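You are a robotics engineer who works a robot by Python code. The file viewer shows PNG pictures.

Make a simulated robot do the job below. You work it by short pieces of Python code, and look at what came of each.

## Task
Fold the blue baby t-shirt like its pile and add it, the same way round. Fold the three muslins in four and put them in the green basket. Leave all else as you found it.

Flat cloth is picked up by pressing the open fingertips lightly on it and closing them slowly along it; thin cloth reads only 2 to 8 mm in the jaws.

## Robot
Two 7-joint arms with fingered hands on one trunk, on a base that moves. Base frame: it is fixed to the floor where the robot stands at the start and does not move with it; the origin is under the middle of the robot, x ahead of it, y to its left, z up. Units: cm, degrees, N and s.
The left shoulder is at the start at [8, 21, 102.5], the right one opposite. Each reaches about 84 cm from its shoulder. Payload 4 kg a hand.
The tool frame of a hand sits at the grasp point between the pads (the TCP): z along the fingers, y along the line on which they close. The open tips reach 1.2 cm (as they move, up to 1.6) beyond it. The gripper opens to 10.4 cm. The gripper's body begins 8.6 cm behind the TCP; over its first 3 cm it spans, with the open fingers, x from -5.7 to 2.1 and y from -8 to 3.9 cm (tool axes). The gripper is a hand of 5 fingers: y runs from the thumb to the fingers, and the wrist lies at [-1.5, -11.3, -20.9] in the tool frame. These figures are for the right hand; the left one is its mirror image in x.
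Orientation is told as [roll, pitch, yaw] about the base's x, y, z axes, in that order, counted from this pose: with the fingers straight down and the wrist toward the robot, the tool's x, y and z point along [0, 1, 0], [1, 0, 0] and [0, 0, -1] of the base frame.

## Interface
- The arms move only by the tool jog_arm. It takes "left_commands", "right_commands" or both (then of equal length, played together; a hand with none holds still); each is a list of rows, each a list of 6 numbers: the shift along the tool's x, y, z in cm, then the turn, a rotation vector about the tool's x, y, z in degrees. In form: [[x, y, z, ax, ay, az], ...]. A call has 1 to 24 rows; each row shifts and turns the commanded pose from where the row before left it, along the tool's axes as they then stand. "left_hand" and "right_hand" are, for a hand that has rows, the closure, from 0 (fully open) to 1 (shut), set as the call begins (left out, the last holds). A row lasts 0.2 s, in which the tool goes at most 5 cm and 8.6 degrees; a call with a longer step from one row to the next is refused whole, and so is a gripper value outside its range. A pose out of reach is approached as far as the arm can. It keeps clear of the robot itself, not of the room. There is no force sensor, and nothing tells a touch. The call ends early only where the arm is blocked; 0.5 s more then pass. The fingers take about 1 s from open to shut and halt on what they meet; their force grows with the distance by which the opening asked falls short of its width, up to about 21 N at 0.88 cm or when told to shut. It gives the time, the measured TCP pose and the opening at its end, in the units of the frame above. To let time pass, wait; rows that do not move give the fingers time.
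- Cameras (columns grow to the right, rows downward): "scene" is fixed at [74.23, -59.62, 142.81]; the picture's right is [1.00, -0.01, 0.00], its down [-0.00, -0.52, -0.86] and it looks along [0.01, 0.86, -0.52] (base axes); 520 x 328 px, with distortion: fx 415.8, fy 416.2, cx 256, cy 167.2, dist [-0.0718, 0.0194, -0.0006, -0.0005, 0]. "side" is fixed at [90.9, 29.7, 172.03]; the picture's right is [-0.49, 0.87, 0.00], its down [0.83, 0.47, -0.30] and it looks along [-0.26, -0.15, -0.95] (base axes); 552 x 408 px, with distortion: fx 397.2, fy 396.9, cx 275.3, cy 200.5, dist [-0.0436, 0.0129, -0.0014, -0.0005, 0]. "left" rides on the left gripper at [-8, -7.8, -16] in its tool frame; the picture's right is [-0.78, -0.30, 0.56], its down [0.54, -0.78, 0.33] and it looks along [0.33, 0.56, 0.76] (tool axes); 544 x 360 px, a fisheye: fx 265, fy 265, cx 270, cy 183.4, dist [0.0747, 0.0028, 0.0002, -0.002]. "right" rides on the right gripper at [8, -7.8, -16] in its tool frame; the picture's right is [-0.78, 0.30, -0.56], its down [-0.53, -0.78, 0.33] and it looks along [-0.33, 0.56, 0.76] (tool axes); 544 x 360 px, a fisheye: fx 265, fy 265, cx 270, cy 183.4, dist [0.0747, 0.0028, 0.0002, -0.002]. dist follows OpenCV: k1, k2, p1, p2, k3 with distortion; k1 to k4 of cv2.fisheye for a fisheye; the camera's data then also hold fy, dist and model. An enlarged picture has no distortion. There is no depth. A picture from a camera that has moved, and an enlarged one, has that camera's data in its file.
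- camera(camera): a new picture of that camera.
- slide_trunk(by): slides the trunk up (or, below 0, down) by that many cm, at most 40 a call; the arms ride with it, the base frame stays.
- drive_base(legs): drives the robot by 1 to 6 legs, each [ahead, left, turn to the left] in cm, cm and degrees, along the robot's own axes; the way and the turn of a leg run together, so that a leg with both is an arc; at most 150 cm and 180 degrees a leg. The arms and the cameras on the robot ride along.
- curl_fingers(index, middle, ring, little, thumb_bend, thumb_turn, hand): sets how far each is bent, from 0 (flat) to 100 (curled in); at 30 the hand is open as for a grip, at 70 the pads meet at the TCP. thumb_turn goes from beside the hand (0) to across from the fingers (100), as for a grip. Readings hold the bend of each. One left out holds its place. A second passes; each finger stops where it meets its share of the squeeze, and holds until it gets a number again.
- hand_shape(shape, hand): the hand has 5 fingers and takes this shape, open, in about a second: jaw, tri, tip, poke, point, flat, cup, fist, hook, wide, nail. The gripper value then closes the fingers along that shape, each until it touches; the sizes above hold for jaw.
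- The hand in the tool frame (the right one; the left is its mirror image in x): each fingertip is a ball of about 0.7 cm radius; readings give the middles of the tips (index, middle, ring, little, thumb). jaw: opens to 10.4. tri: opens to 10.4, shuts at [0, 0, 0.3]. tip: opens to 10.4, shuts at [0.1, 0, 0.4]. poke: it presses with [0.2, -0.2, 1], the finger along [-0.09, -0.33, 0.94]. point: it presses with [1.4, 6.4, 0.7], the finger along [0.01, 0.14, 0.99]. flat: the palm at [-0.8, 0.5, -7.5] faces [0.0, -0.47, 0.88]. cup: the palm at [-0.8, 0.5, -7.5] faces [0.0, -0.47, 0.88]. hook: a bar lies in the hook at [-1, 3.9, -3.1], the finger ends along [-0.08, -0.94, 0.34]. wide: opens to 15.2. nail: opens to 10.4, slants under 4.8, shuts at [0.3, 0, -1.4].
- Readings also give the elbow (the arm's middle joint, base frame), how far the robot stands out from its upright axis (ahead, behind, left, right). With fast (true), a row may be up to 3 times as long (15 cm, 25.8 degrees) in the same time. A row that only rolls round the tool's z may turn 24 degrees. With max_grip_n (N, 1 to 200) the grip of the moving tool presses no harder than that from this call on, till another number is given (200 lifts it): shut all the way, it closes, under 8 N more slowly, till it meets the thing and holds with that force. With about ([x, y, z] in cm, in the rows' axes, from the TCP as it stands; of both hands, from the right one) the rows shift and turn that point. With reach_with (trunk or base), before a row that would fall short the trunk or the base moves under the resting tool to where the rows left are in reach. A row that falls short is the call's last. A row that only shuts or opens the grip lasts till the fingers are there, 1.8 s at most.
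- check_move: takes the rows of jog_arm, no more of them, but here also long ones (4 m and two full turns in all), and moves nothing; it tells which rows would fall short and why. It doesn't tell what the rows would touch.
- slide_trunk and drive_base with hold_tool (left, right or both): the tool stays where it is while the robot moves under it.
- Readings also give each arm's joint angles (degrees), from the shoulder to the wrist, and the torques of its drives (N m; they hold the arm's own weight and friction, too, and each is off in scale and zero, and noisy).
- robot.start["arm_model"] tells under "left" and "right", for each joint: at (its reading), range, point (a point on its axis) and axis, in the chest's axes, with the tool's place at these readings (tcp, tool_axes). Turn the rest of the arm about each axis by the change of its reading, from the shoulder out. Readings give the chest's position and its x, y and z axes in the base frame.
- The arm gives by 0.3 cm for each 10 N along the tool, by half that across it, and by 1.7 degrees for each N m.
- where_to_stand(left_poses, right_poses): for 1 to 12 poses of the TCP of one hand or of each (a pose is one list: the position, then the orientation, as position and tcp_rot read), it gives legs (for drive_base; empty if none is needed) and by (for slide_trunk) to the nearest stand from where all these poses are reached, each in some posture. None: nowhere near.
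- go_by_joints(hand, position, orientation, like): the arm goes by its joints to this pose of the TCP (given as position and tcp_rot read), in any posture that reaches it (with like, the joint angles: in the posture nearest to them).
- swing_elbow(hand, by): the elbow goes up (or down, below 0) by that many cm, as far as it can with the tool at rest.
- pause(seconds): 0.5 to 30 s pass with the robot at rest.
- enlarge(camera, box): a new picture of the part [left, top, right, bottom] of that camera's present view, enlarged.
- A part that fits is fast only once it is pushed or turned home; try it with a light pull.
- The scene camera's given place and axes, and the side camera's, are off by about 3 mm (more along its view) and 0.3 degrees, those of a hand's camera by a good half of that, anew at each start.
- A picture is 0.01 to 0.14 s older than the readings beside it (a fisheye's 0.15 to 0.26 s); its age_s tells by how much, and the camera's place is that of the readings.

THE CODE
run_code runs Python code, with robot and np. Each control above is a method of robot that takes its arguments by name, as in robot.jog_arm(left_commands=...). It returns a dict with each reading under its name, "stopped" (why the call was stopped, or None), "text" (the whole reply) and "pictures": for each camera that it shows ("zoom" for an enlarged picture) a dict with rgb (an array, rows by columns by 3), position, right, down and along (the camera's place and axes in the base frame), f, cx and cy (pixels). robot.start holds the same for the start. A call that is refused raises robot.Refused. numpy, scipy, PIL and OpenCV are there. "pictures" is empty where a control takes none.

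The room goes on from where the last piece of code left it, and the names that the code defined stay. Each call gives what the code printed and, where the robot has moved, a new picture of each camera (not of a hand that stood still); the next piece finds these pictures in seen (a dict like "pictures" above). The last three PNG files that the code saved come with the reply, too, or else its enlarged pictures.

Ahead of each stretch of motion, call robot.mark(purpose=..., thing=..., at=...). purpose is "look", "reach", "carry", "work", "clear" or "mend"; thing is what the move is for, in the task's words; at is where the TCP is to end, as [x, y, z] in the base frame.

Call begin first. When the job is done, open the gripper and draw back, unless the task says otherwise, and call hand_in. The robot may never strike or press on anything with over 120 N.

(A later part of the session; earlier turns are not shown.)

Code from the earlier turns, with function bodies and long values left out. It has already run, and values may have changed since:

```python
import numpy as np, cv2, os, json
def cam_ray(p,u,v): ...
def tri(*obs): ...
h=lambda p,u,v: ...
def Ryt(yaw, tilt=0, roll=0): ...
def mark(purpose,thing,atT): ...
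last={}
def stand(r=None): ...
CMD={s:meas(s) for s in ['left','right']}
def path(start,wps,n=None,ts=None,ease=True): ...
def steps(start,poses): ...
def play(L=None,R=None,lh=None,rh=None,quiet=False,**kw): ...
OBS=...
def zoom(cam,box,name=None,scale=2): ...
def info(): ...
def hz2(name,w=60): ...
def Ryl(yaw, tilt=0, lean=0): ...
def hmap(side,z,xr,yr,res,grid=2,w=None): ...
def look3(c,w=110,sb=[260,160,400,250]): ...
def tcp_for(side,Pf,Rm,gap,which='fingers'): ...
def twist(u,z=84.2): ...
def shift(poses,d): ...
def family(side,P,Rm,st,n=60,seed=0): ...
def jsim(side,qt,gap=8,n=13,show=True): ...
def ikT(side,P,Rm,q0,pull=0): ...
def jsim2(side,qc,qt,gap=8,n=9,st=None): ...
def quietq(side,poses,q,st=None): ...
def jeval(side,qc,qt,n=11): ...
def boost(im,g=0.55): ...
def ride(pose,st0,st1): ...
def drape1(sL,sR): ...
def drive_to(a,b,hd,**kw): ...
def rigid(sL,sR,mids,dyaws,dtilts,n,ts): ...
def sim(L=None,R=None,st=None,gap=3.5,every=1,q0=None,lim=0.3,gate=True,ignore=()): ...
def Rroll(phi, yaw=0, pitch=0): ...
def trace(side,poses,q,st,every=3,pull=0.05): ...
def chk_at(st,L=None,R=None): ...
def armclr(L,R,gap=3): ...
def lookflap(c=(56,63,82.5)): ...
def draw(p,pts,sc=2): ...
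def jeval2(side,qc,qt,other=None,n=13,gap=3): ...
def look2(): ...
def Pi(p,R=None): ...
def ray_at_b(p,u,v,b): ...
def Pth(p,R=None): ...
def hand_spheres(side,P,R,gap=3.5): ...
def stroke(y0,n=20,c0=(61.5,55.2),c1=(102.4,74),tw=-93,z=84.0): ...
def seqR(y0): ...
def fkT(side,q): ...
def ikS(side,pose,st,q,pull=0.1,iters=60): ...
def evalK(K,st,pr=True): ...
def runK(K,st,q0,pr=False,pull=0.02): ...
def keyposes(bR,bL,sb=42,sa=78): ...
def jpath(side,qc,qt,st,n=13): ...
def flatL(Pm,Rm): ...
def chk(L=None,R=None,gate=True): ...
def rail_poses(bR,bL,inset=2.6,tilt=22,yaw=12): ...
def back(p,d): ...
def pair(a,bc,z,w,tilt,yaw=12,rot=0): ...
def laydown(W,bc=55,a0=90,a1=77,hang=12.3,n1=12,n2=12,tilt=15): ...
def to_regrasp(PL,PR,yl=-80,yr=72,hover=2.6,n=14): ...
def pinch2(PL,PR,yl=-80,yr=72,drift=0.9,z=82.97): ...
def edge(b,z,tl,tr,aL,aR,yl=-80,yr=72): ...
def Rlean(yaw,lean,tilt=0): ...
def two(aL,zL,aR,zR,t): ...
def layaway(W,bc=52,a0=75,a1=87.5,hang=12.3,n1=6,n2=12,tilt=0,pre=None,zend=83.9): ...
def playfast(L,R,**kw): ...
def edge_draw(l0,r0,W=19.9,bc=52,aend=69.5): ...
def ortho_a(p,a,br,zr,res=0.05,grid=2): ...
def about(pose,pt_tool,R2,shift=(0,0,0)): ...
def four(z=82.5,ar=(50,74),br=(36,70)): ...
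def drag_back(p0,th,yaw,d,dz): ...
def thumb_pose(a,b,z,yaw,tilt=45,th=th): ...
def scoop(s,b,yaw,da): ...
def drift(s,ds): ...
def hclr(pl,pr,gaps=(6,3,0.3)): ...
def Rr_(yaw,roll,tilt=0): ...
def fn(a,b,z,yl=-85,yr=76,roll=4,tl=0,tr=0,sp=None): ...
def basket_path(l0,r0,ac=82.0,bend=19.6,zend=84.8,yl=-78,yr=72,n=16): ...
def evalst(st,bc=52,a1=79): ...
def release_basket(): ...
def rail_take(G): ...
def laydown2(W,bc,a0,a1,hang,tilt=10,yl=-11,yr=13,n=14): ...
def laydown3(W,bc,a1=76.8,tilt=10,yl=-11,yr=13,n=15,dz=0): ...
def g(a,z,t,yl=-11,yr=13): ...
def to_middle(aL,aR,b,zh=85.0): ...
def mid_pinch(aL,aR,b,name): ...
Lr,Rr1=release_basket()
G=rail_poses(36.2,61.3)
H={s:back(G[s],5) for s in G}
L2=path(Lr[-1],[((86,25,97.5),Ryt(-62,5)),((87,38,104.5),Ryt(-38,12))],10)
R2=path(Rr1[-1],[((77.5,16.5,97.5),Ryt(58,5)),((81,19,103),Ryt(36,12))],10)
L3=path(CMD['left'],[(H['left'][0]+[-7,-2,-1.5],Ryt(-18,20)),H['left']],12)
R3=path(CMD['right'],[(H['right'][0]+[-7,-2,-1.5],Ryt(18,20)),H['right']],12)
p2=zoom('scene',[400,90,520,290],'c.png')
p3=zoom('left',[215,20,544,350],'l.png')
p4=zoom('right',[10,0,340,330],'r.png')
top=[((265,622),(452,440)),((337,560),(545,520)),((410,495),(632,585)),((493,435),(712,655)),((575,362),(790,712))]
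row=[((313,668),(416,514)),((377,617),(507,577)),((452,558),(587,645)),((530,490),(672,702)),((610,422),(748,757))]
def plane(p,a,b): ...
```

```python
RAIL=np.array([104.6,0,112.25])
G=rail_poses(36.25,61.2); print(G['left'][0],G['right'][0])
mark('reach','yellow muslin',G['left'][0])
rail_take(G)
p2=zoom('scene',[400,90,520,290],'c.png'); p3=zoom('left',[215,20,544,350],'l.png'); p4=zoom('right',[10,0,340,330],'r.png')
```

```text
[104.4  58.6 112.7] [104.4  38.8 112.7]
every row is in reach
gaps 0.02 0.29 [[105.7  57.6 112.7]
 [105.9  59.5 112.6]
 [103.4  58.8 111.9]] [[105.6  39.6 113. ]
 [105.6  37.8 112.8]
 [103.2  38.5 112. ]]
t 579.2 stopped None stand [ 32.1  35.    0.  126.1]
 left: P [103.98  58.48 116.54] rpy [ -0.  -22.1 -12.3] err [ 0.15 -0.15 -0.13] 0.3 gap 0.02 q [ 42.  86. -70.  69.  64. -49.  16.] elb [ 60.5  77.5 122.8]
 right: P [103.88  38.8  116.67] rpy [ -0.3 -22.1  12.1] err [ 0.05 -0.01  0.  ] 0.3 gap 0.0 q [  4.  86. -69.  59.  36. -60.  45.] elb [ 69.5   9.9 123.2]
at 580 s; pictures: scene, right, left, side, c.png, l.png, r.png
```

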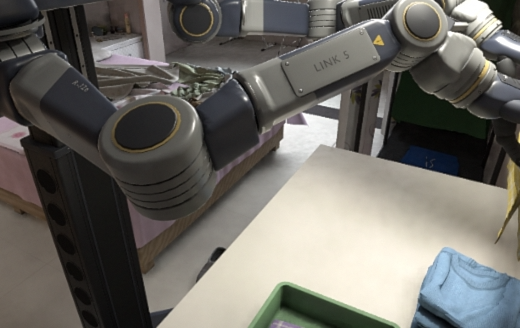

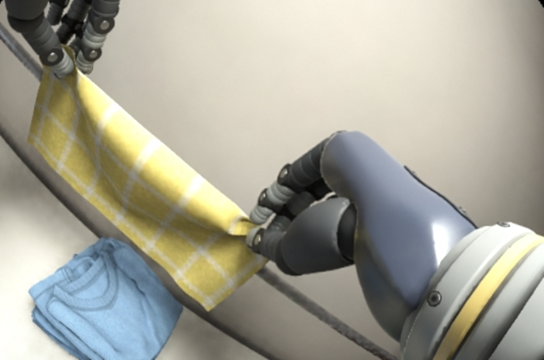

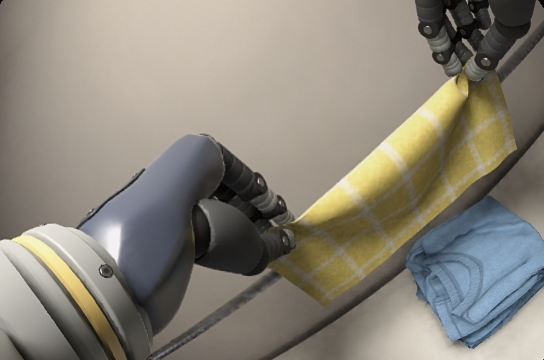

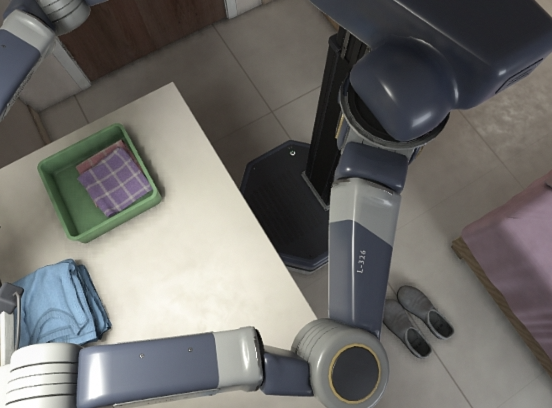

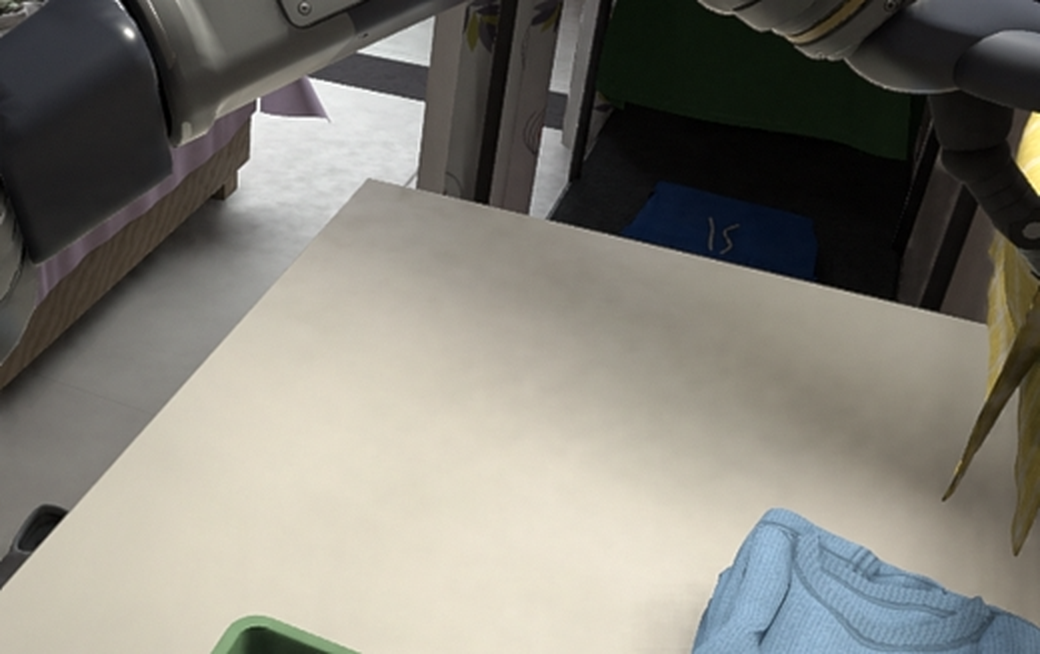

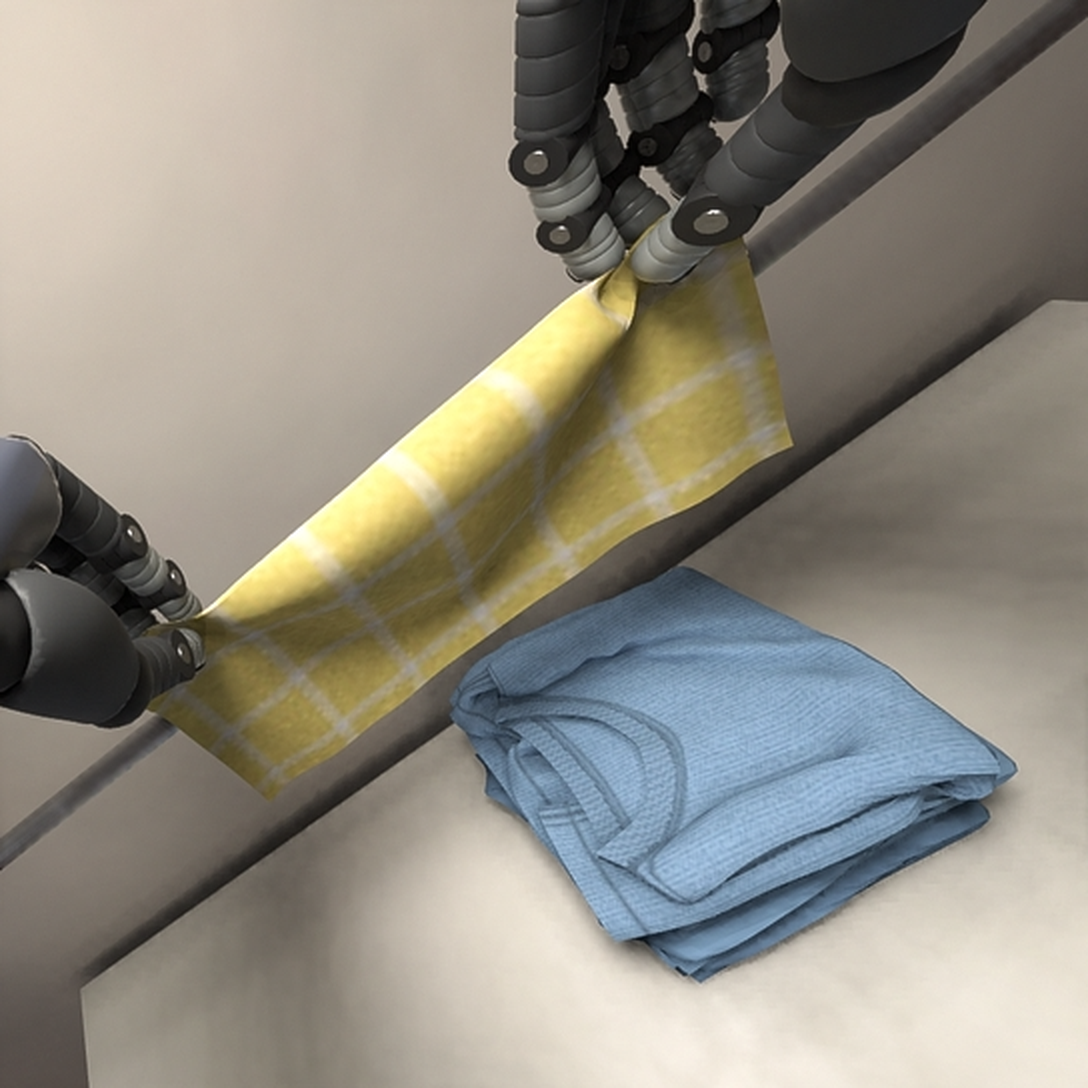

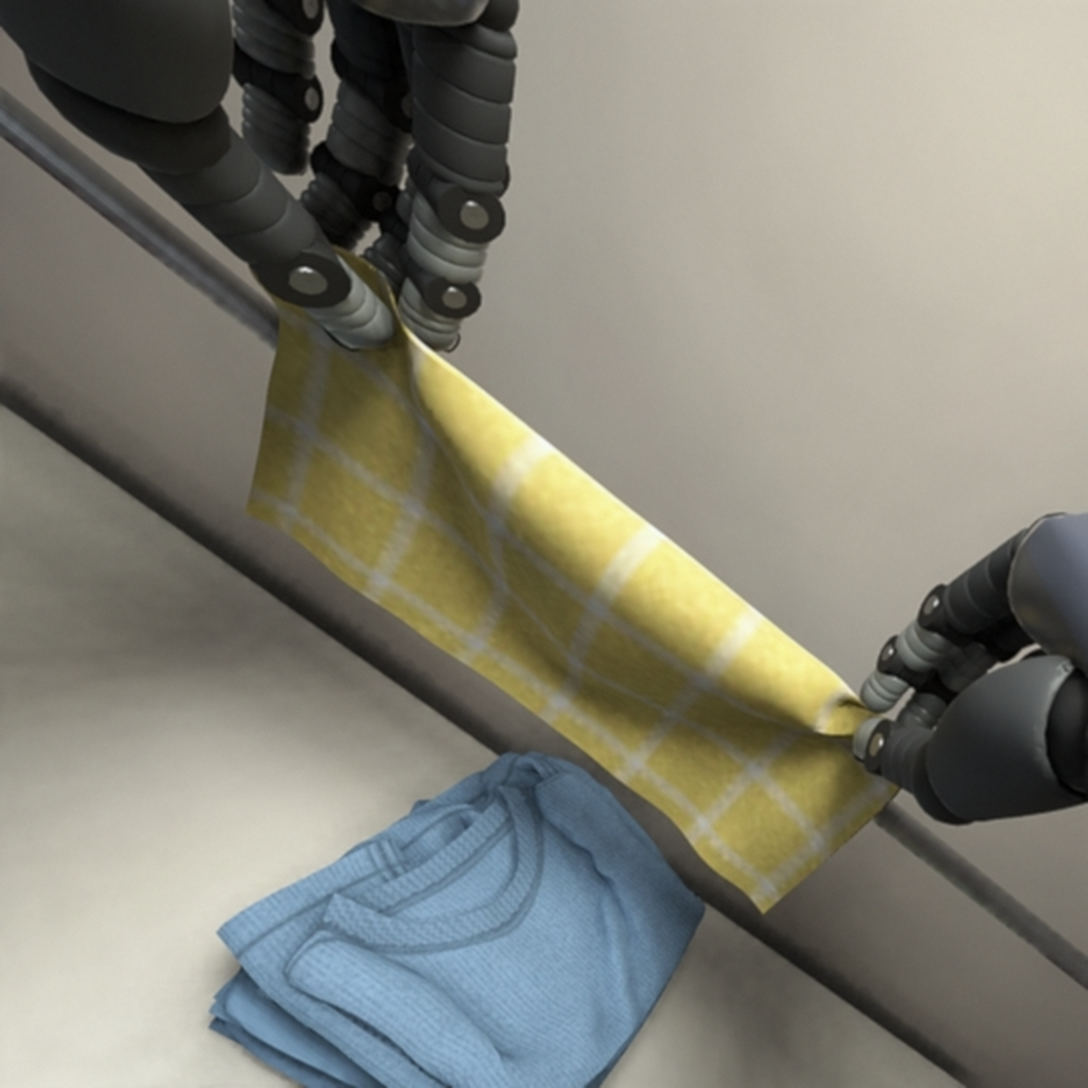

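```python
W=19.75; bc=48.73
OBS.pop('muslins',None)
w=[pair(102.6,bc,121.5,W,27),pair(99.3,bc,124,W,32),pair(95.3,bc,122.8,W,31),pair(88,49.4,114,W,22),pair(80.5,50.3,104,W,11),pair(76,50.7,99.3,W,6),pair(74.6,50.7,98.2,W,5)]
L=path(CMD['left'],[g[0] for g in w],24); R=path(CMD['right'],[g[1] for g in w],24)
print(steps(CMD['left'],L))
sim(L,R,gap=0.3); chk(L,R)
trace('left',L,np.array(last['left_joint angles']),stand(),4); trace('right',R,np.array(last['right_joint angles']),stand(),4)
```

```text
(np.float64(2.6), np.float64(2.33))
{'left margin': (17.3, 23), 'left wall': (7.5, 0), 'left rail': (2.9, 0), 'right wall': (7.5, 0), 'right rail': (2.9, 0), 'arms': (1.9, 23)} {'left': array([ 90.,  52., -92., 123.,  44., -68.,  17.]), 'right': array([ 10.,  73., -95., 106.,  30., -87.,  87.])}
every row is in reach
   l 0 [103.8  58.6 117.9] q [ 42.  86. -70.  69.  65. -49.  15.] mg 38 err 0.0 elb [ 61.  77. 123.] wr [ 86.  64. 133.]
   l 4 [101.2  58.6 123.2] q [ 48.  87. -66.  79.  61. -49.  21.] mg 37 err 0.0 elb [ 59.  79. 124.] wr [ 82.  64. 136.]
   l 8 [ 93.6  58.7 121.6] q [ 59.  82. -66.  98.  57. -55.  28.] mg 42 err 0.0 elb [ 54.  82. 121.] wr [ 74.  64. 134.]
   l 12 [ 87.7  59.3 113.6] q [ 67.  75. -72. 109.  55. -58.  28.] mg 38 err 0.0 elb [ 49.  83. 118.] wr [ 70.  65. 129.]
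   l 16 [ 82.3  60.  106.2] q [ 75.  68. -81. 115.  52. -61.  27.] mg 32 err 0.0 elb [ 45.  83. 115.] wr [ 67.  65. 124.]
   l 20 [ 77.4  60.5 100.6] q [ 83.  63. -91. 120.  49. -61.  25.] mg 24 err 0.0 elb [ 41.  83. 113.] wr [ 64.  65. 120.]
   l 23 [74.6 60.6 98.2] q [ 89.  61. -97. 123.  46. -61.  24.] mg 18 err 0.0 elb [ 38.  82. 112.] wr [ 62.  65. 118.]
   r 0 [103.8  38.8 117.9] q [  4.  87. -69.  58.  36. -60.  45.] mg 37 err 0.0 elb [ 70.  10. 124.] wr [ 86.  33. 133.]
   r 4 [101.2  38.9 123.2] q [  8.  89. -67.  69.  32. -64.  50.] mg 35 err 0.0 elb [ 69.   8. 125.] wr [ 82.  33. 136.]
   r 8 [ 93.6  38.9 121.6] q [ 12.  86. -68.  88.  28. -76.  58.] mg 38 err 0.0 elb [ 69.   6. 123.] wr [ 74.  33. 134.]
   r 12 [ 87.7  39.6 113.6] q [ 12.  79. -74.  97.  27. -83.  65.] mg 32 err 0.0 elb [ 68.   6. 120.] wr [ 70.  34. 129.]
   r 16 [ 82.3  40.2 106.2] q [ 12.  73. -81. 102.  26. -87.  71.] mg 28 err 0.0 elb [ 67.   6. 117.] wr [ 67.  35. 124.]
   r 20 [ 77.4  40.8 100.6] q [ 10.  68. -87. 104.  26. -89.  77.] mg 26 err 0.0 elb [ 67.   7. 115.] wr [ 64.  36. 120.]
   r 23 [74.6 40.8 98.2] q [ 10.  66. -90. 106.  25. -90.  81.] mg 25 err 0.0 elb [ 67.   7. 114.] wr [ 62.  37. 118.]
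at 580 s; pictures: scene, side
```

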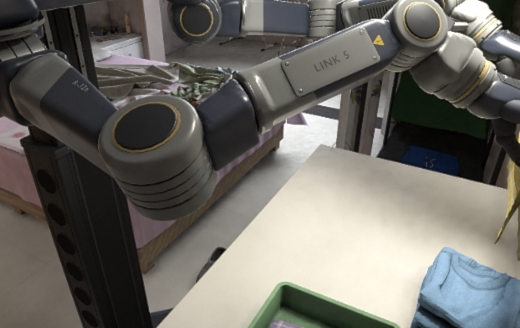

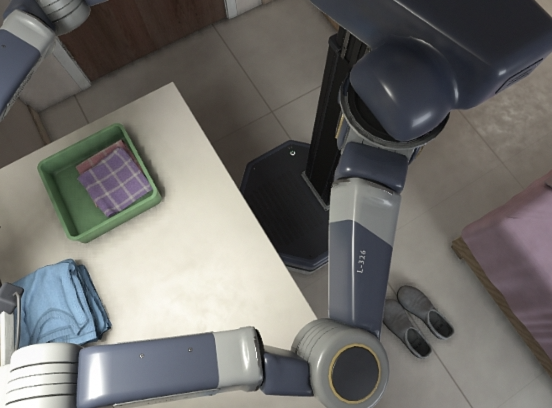

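```python
mark('carry','yellow muslin',L[-1][0]); play(L,R)
p2=zoom('scene',[280,150,460,320],'c.png'); p3=zoom('left',[215,20,544,350],'l.png'); p4=zoom('right',[10,0,340,330],'r.png')
```

```text
t 585.4 stopped None stand [ 31.9  35.    0.  126.1]
 left: P [74.73 60.47 98.31] rpy [  0.   -4.7 -11.8] err [ 0.13 -0.1   0.11] 0.4 gap 0.02 q [ 87.  66. -99. 123.  46. -58.  29.] elb [ 39.2  83.5 114.3]
 right: P [74.72 40.86 98.11] rpy [-0.3 -5.1 12. ] err [ 0.12  0.03 -0.09] 0.3 gap 0.0 q [ 10.  64. -88. 106.  23. -92.  78.] elb [ 65.8   7.2 112.5]
at 586 s; pictures: scene, right, left, side, c.png, l.png, r.png
```

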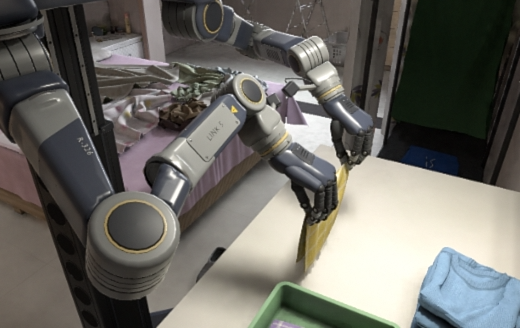

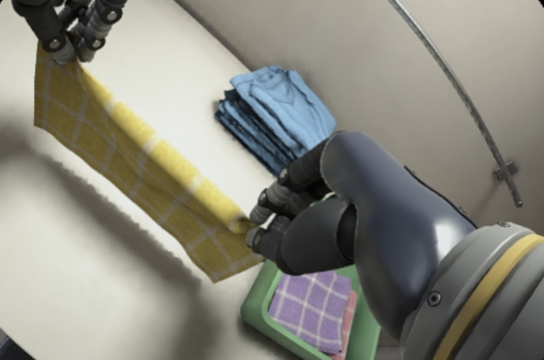

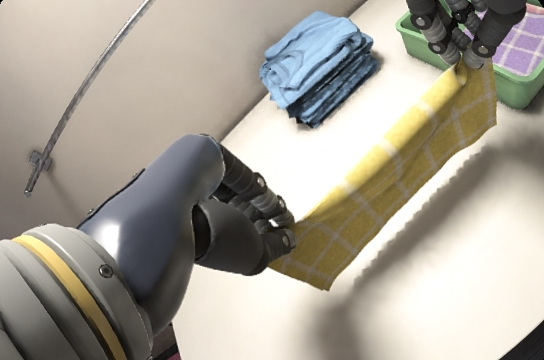

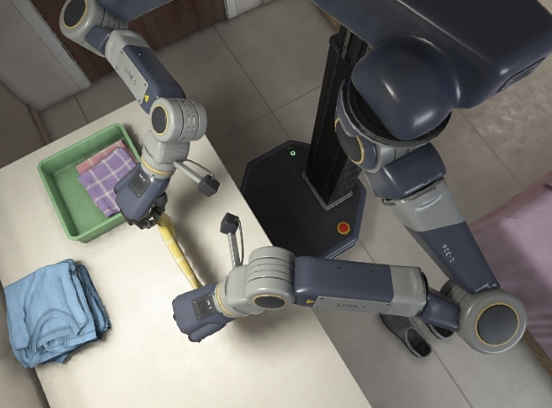

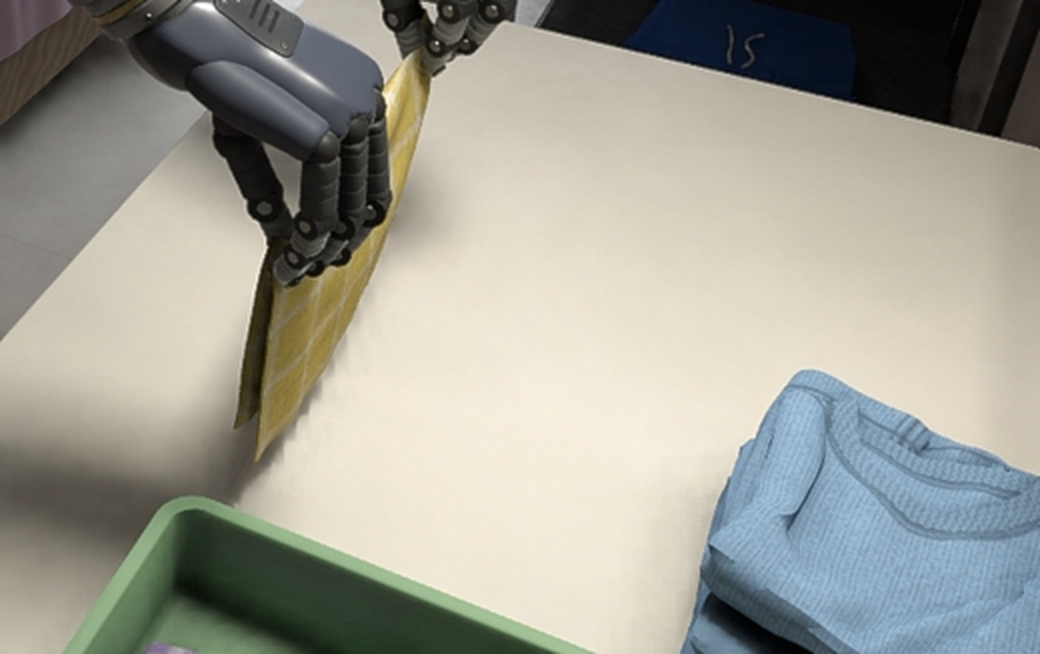

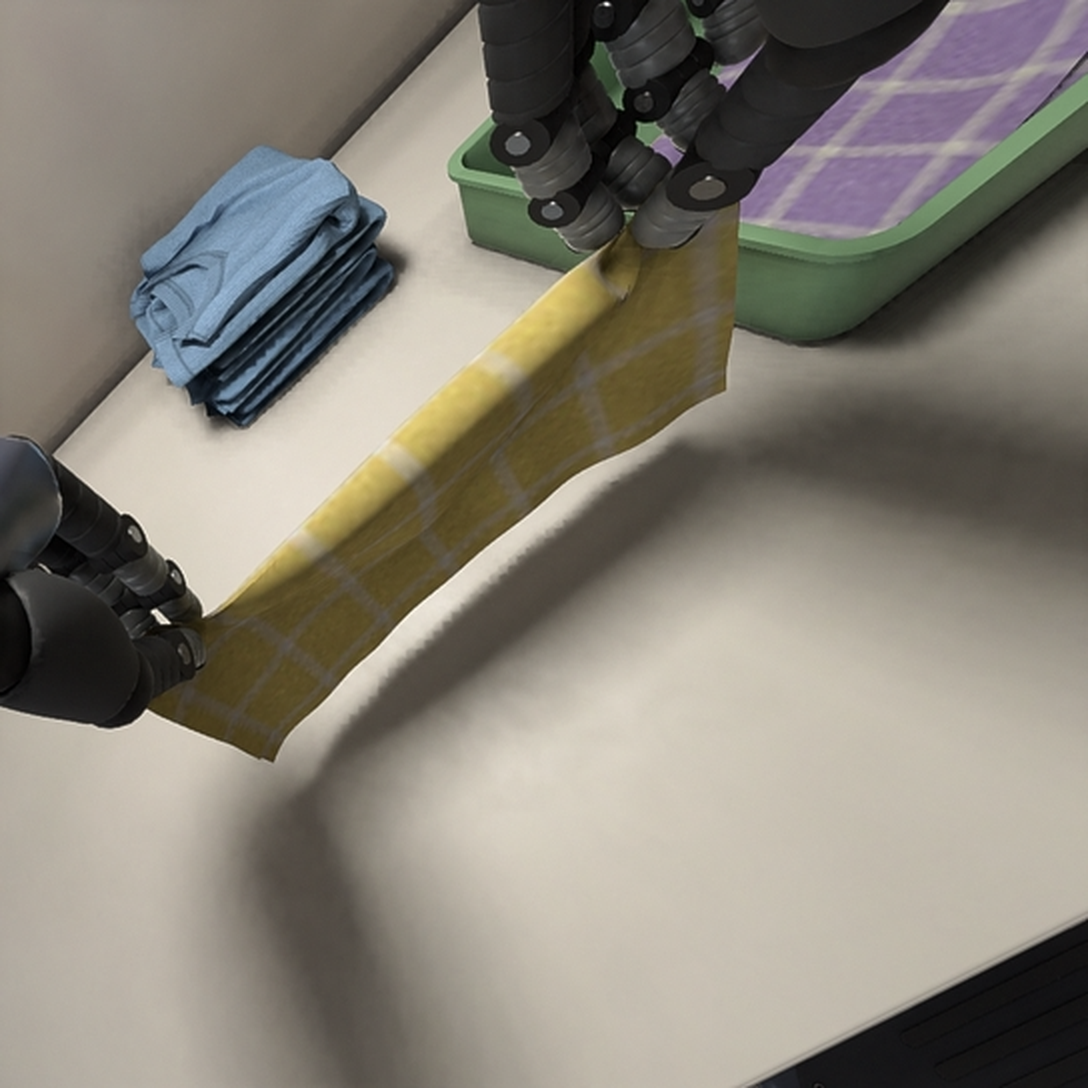

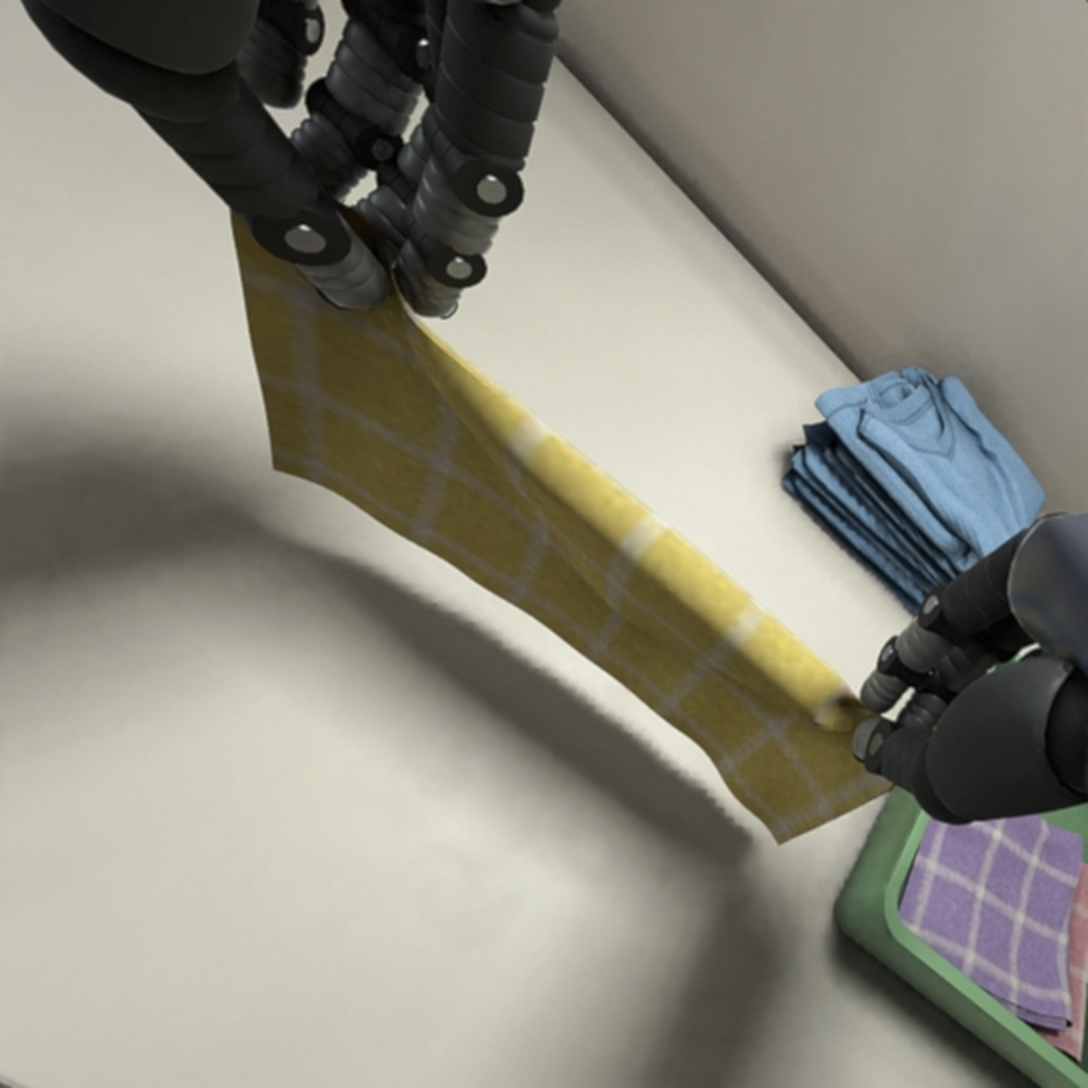

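```python
print('front R',tri(h(p3,726,388),h(p4,779,845),h(p2,235,428)))
print('front L',tri(h(p3,262,757),h(p4,274,468)),tri(h(p3,274,762),h(p4,274,468)))
for b in (38,38.5,39): print(b,ray_at_b(*h(p2,235,428),b).round(1),ray_at_b(*h(p2,258,461),b).round(1))
p5=zoom('scene',[285,150,365,285],'c.png')
p6=zoom('left',[290,240,370,310],'l.png')
```

```text
front R (array([73.1, 38.3, 87. ]), [0.08, 0.08, 0.12])
front L (array([72.7, 63.5, 87.1]), [0.35, 0.35]) (array([72.2, 62.8, 88. ]), [0.09, 0.09])
38 [73.1 38.  87.2] [74.4 38.  85.6]
38.5 [72.9 38.5 86.7] [74.2 38.5 85.1]
39 [72.7 39.  86.2] [74.1 39.  84.6]
at 587 s; pictures: c.png, l.png
```

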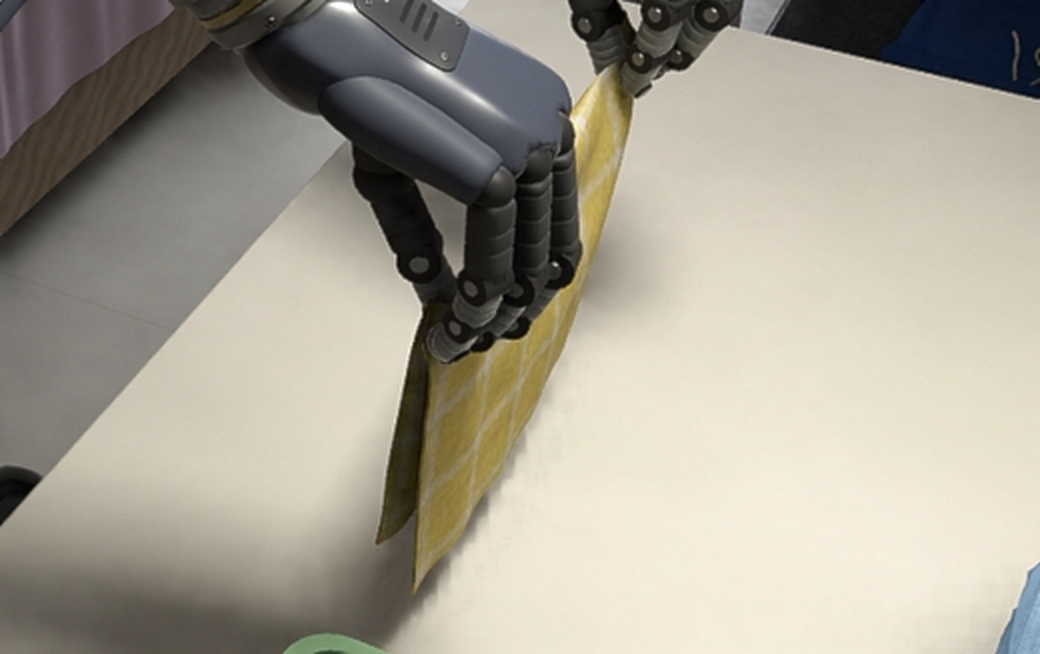

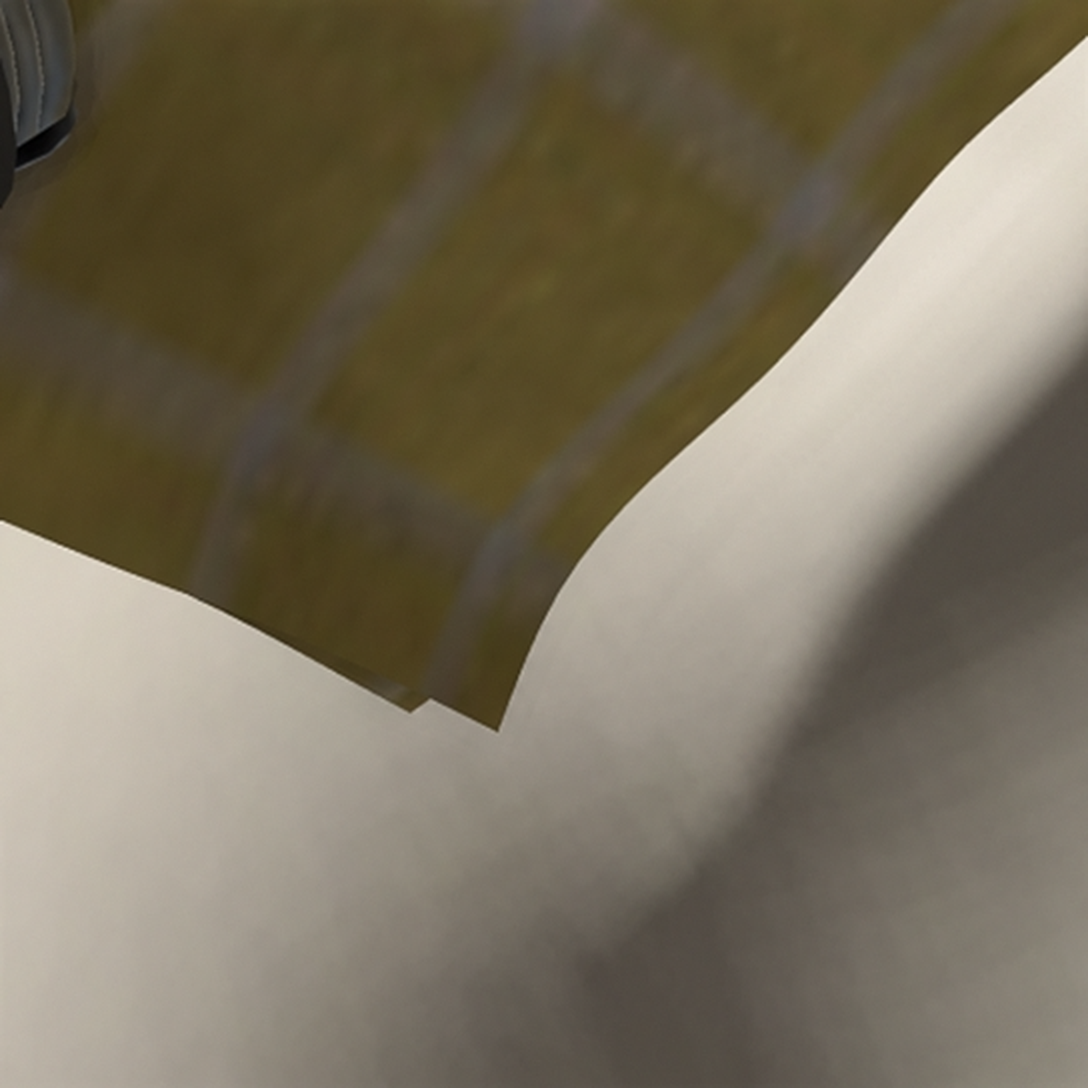

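```python
bc=50.7
def g(a,z,t,yl=-11,yr=13): return (np.array([a,bc+W/2,z]),Ryt(yl,t)),(np.array([a,bc-W/2,z]),Ryt(yr,t))
w=[g(75.7,95.2,4),g(77.8,93.3,3),g(80.2,91.0,2),g(83.4,87.5,1),g(86.3,84.3,0),g(87,83.9,-1)]
L=path(CMD['left'],[x[0] for x in w],16); R=path(CMD['right'],[x[1] for x in w],16)
sim(L,R,gap=0.3); chk(L,R)
mark('work','yellow muslin',L[-1][0]); play(L,R)
p2=zoom('scene',[300,190,430,310],'c.png'); p3=zoom('left',[215,20,544,350],'l.png'); p4=zoom('right',[10,0,340,330],'r.png'); ps=zoom('side',[60,200,260,370],'s.png')
four(82.5,(70,94),(34,68))
```

```text
{'left margin': (19.8, 0), 'left table': (3.9, 15), 'left pile': (5.5, 15), 'right table': (3.9, 15), 'right pile': (3.0, 15), 'right rim far': (3.3, 15), 'right rim left': (2.6, 14), 'arms': (1.2, 15)} {'left': array([ 60.,  50., -90.,  80.,  42., -49.,  15.]), 'right': array([  5.,  55., -84.,  65.,  25., -59.,  60.])}
every row is in reach
t 590.7 stopped None stand [ 32.1  35.1   0.  126.2]
 left: P [87.05 60.54 83.86] rpy [  0.    0.9 -10.8] err [ 0.05 -0.04 -0.04] 0.2 gap 0.02 q [ 60.  57. -98.  81.  44. -44.  23.] elb [ 50.2  79.  109.9]
 right: P [86.97 40.73 83.91] rpy [ 0.   0.8 13.2] err [-0.03 -0.1   0.01] 0.3 gap 0.0 q [  6.  59. -91.  67.  28. -58.  64.] elb [ 65.4   9.3 110.5]
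at 591 s; pictures: scene, right, left, side, r.png, s.png, o.png
```

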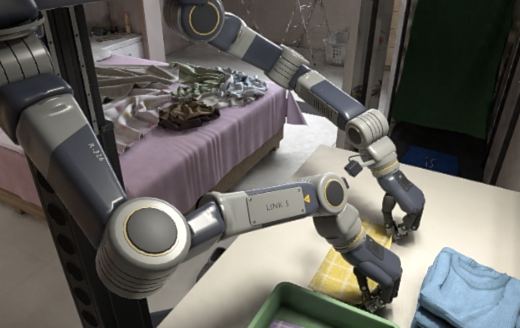

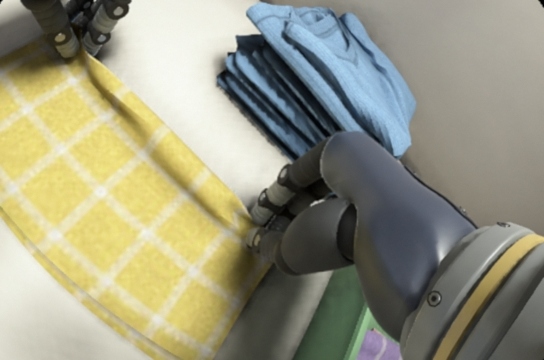

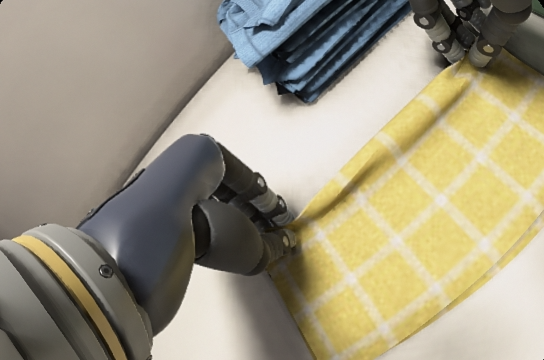

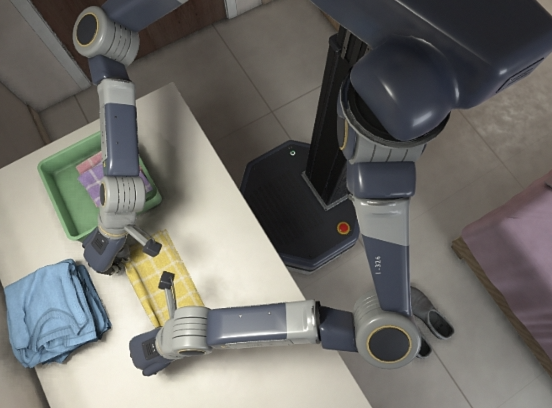

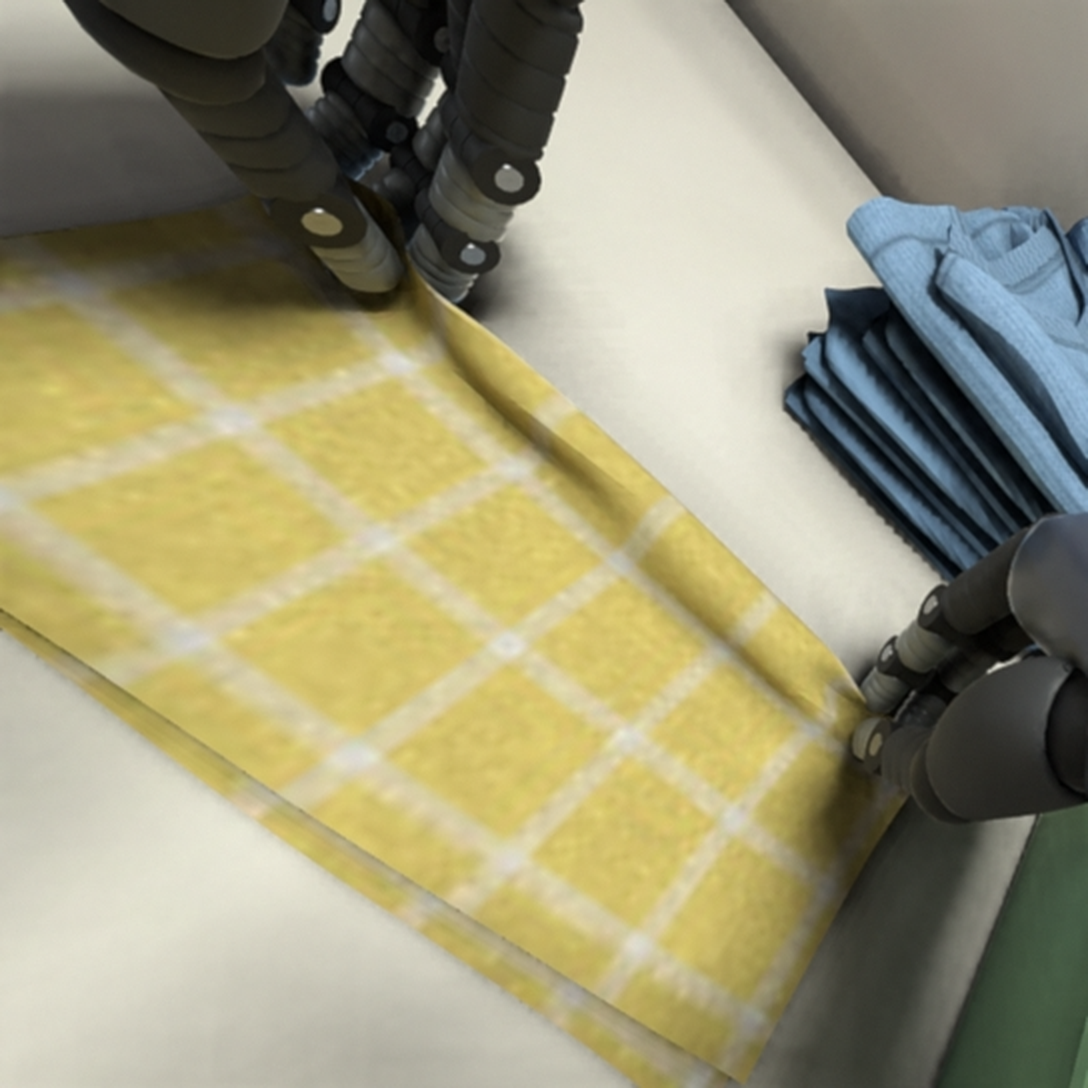

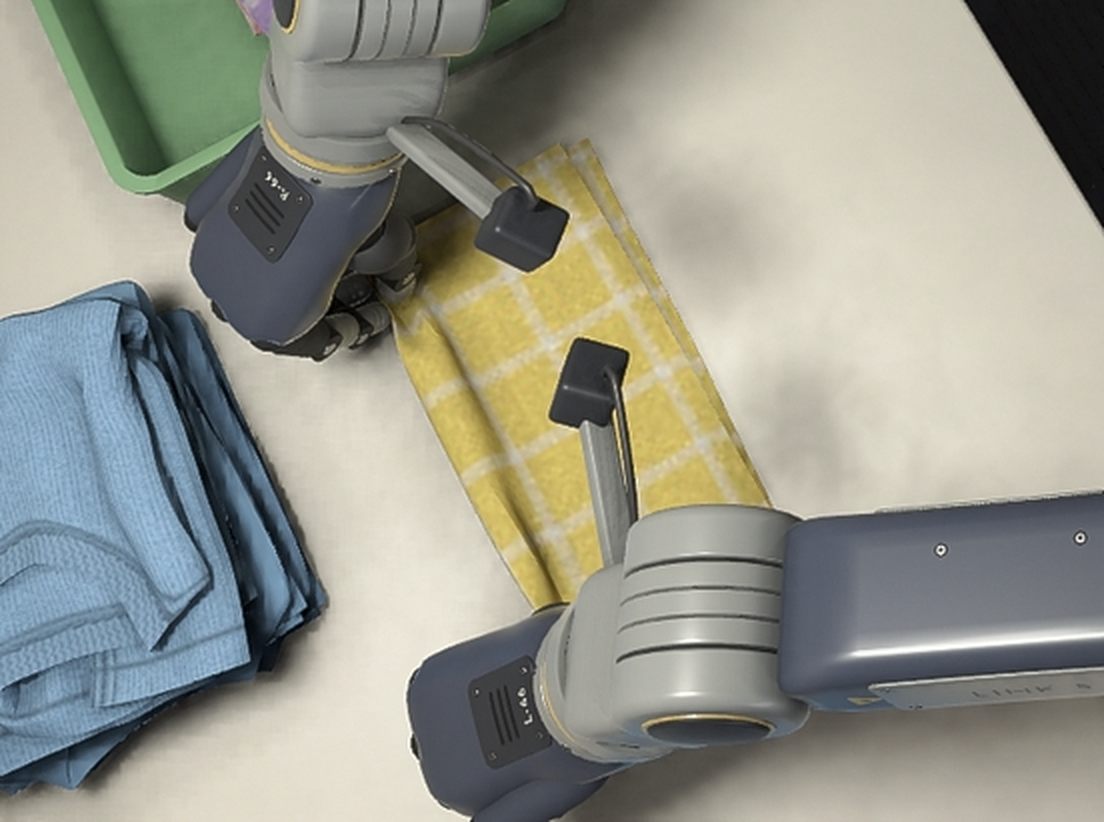

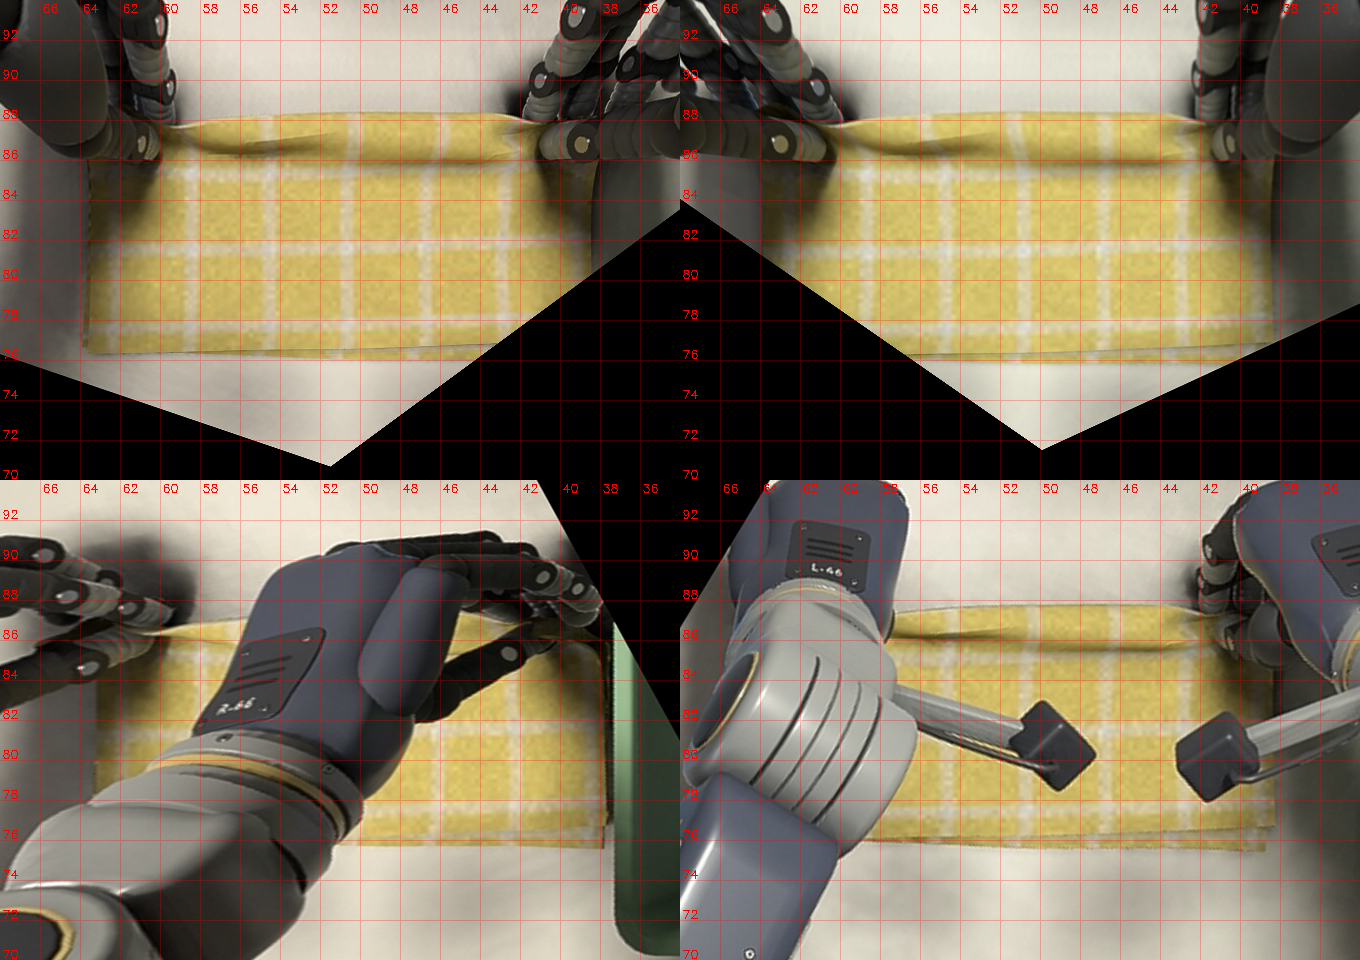

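```python
L,R,L2,R2=to_middle(87.1,78.85,50.8)
sim(L+L2,R+R2,gap=4.0); chk(L+L2,R+R2)
trace('right',R+R2,np.array(last['right_joint angles']),stand(),4)
mark('reach','yellow muslin',L2[-1][0])
play(L+L2[:8],R+R2[:8],lh=.82,rh=.82,quiet=True); play(L2[8:],R2[8:],lh=.6,rh=.6)
p2=zoom('scene',[300,190,430,310],'c.png'); p3=zoom('left',[215,20,544,350],'l.png'); p4=zoom('right',[10,0,340,330],'r.png'); ps=zoom('side',[60,200,260,370],'s.png')
four(82.5,(70,94),(34,68))
```

```text
{'left table': (4.0, 0), 'left pile': (1.7, 17), 'right table': (4.0, 0), 'right pile': (1.7, 2), 'right rim near': (6.2, 9), 'right rim far': (3.1, 1), 'right rim left': (2.8, 0), 'arms': (1.0, 16)} {'left': array([ 32.,  59., -75.,  48.,  95., -72., -80.]), 'right': array([  0.,  57., -84.,  63.,  67., -43., -19.])}
every row is in reach
   r 0 [87.  40.8 84. ] q [  5.  59. -90.  65.  28. -57.  64.] mg 57 err 0.0 elb [ 65.  10. 111.] wr [ 77.  37. 105.]
   r 4 [86.4 40.8 86.1] q [  7.  59. -89.  70.  29. -59.  60.] mg 56 err 0.0 elb [ 65.   9. 111.] wr [ 76.  36. 107.]
   r 8 [81.4 41.2 88. ] q [ 17.  59. -94.  85.  32. -54.  47.] mg 53 err 0.0 elb [ 64.   4. 111.] wr [ 72.  33. 109.]
   r 12 [77.8 44.7 87.6] q [ 15.  62. -98.  84.  44. -44.  25.] mg 49 err 0.0 elb [ 65.   5. 112.] wr [ 72.  34. 108.]
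   r 16 [78.5 49.8 85.5] q [  3.  64. -97.  67.  70. -36.  -8.] mg 50 err 0.0 elb [ 67.  11. 114.] wr [ 76.  38. 106.]
   r 17 [78.8 50.8 85. ] q [  0.  64. -95.  63.  75. -36. -16.] mg 52 err 0.0 elb [ 67.  12. 113.] wr [ 77.  39. 106.]
t 596.0 stopped None stand [ 32.1  35.    0.  126. ]
 left: P [87.31 51.02 84.89] rpy [ -2.1   0.1 -85.8] err [ 0.21  0.22 -0.11] 0.2 gap 5.99 q [ 34.  64. -87.  49. 106. -67. -81.] elb [ 60.9  72.4 113. ]
 right: P [78.82 50.79 84.9 ] rpy [-3.9 -0.7 77.8] err [-0.03 -0.01 -0.1 ] 0.3 gap 6.08 q [  -0.   68. -102.   64.   79.  -32.  -13.] elb [ 67.7  12.1 115.2]
at 596 s; pictures: scene, right, left, side, r.png, s.png, o.png
```

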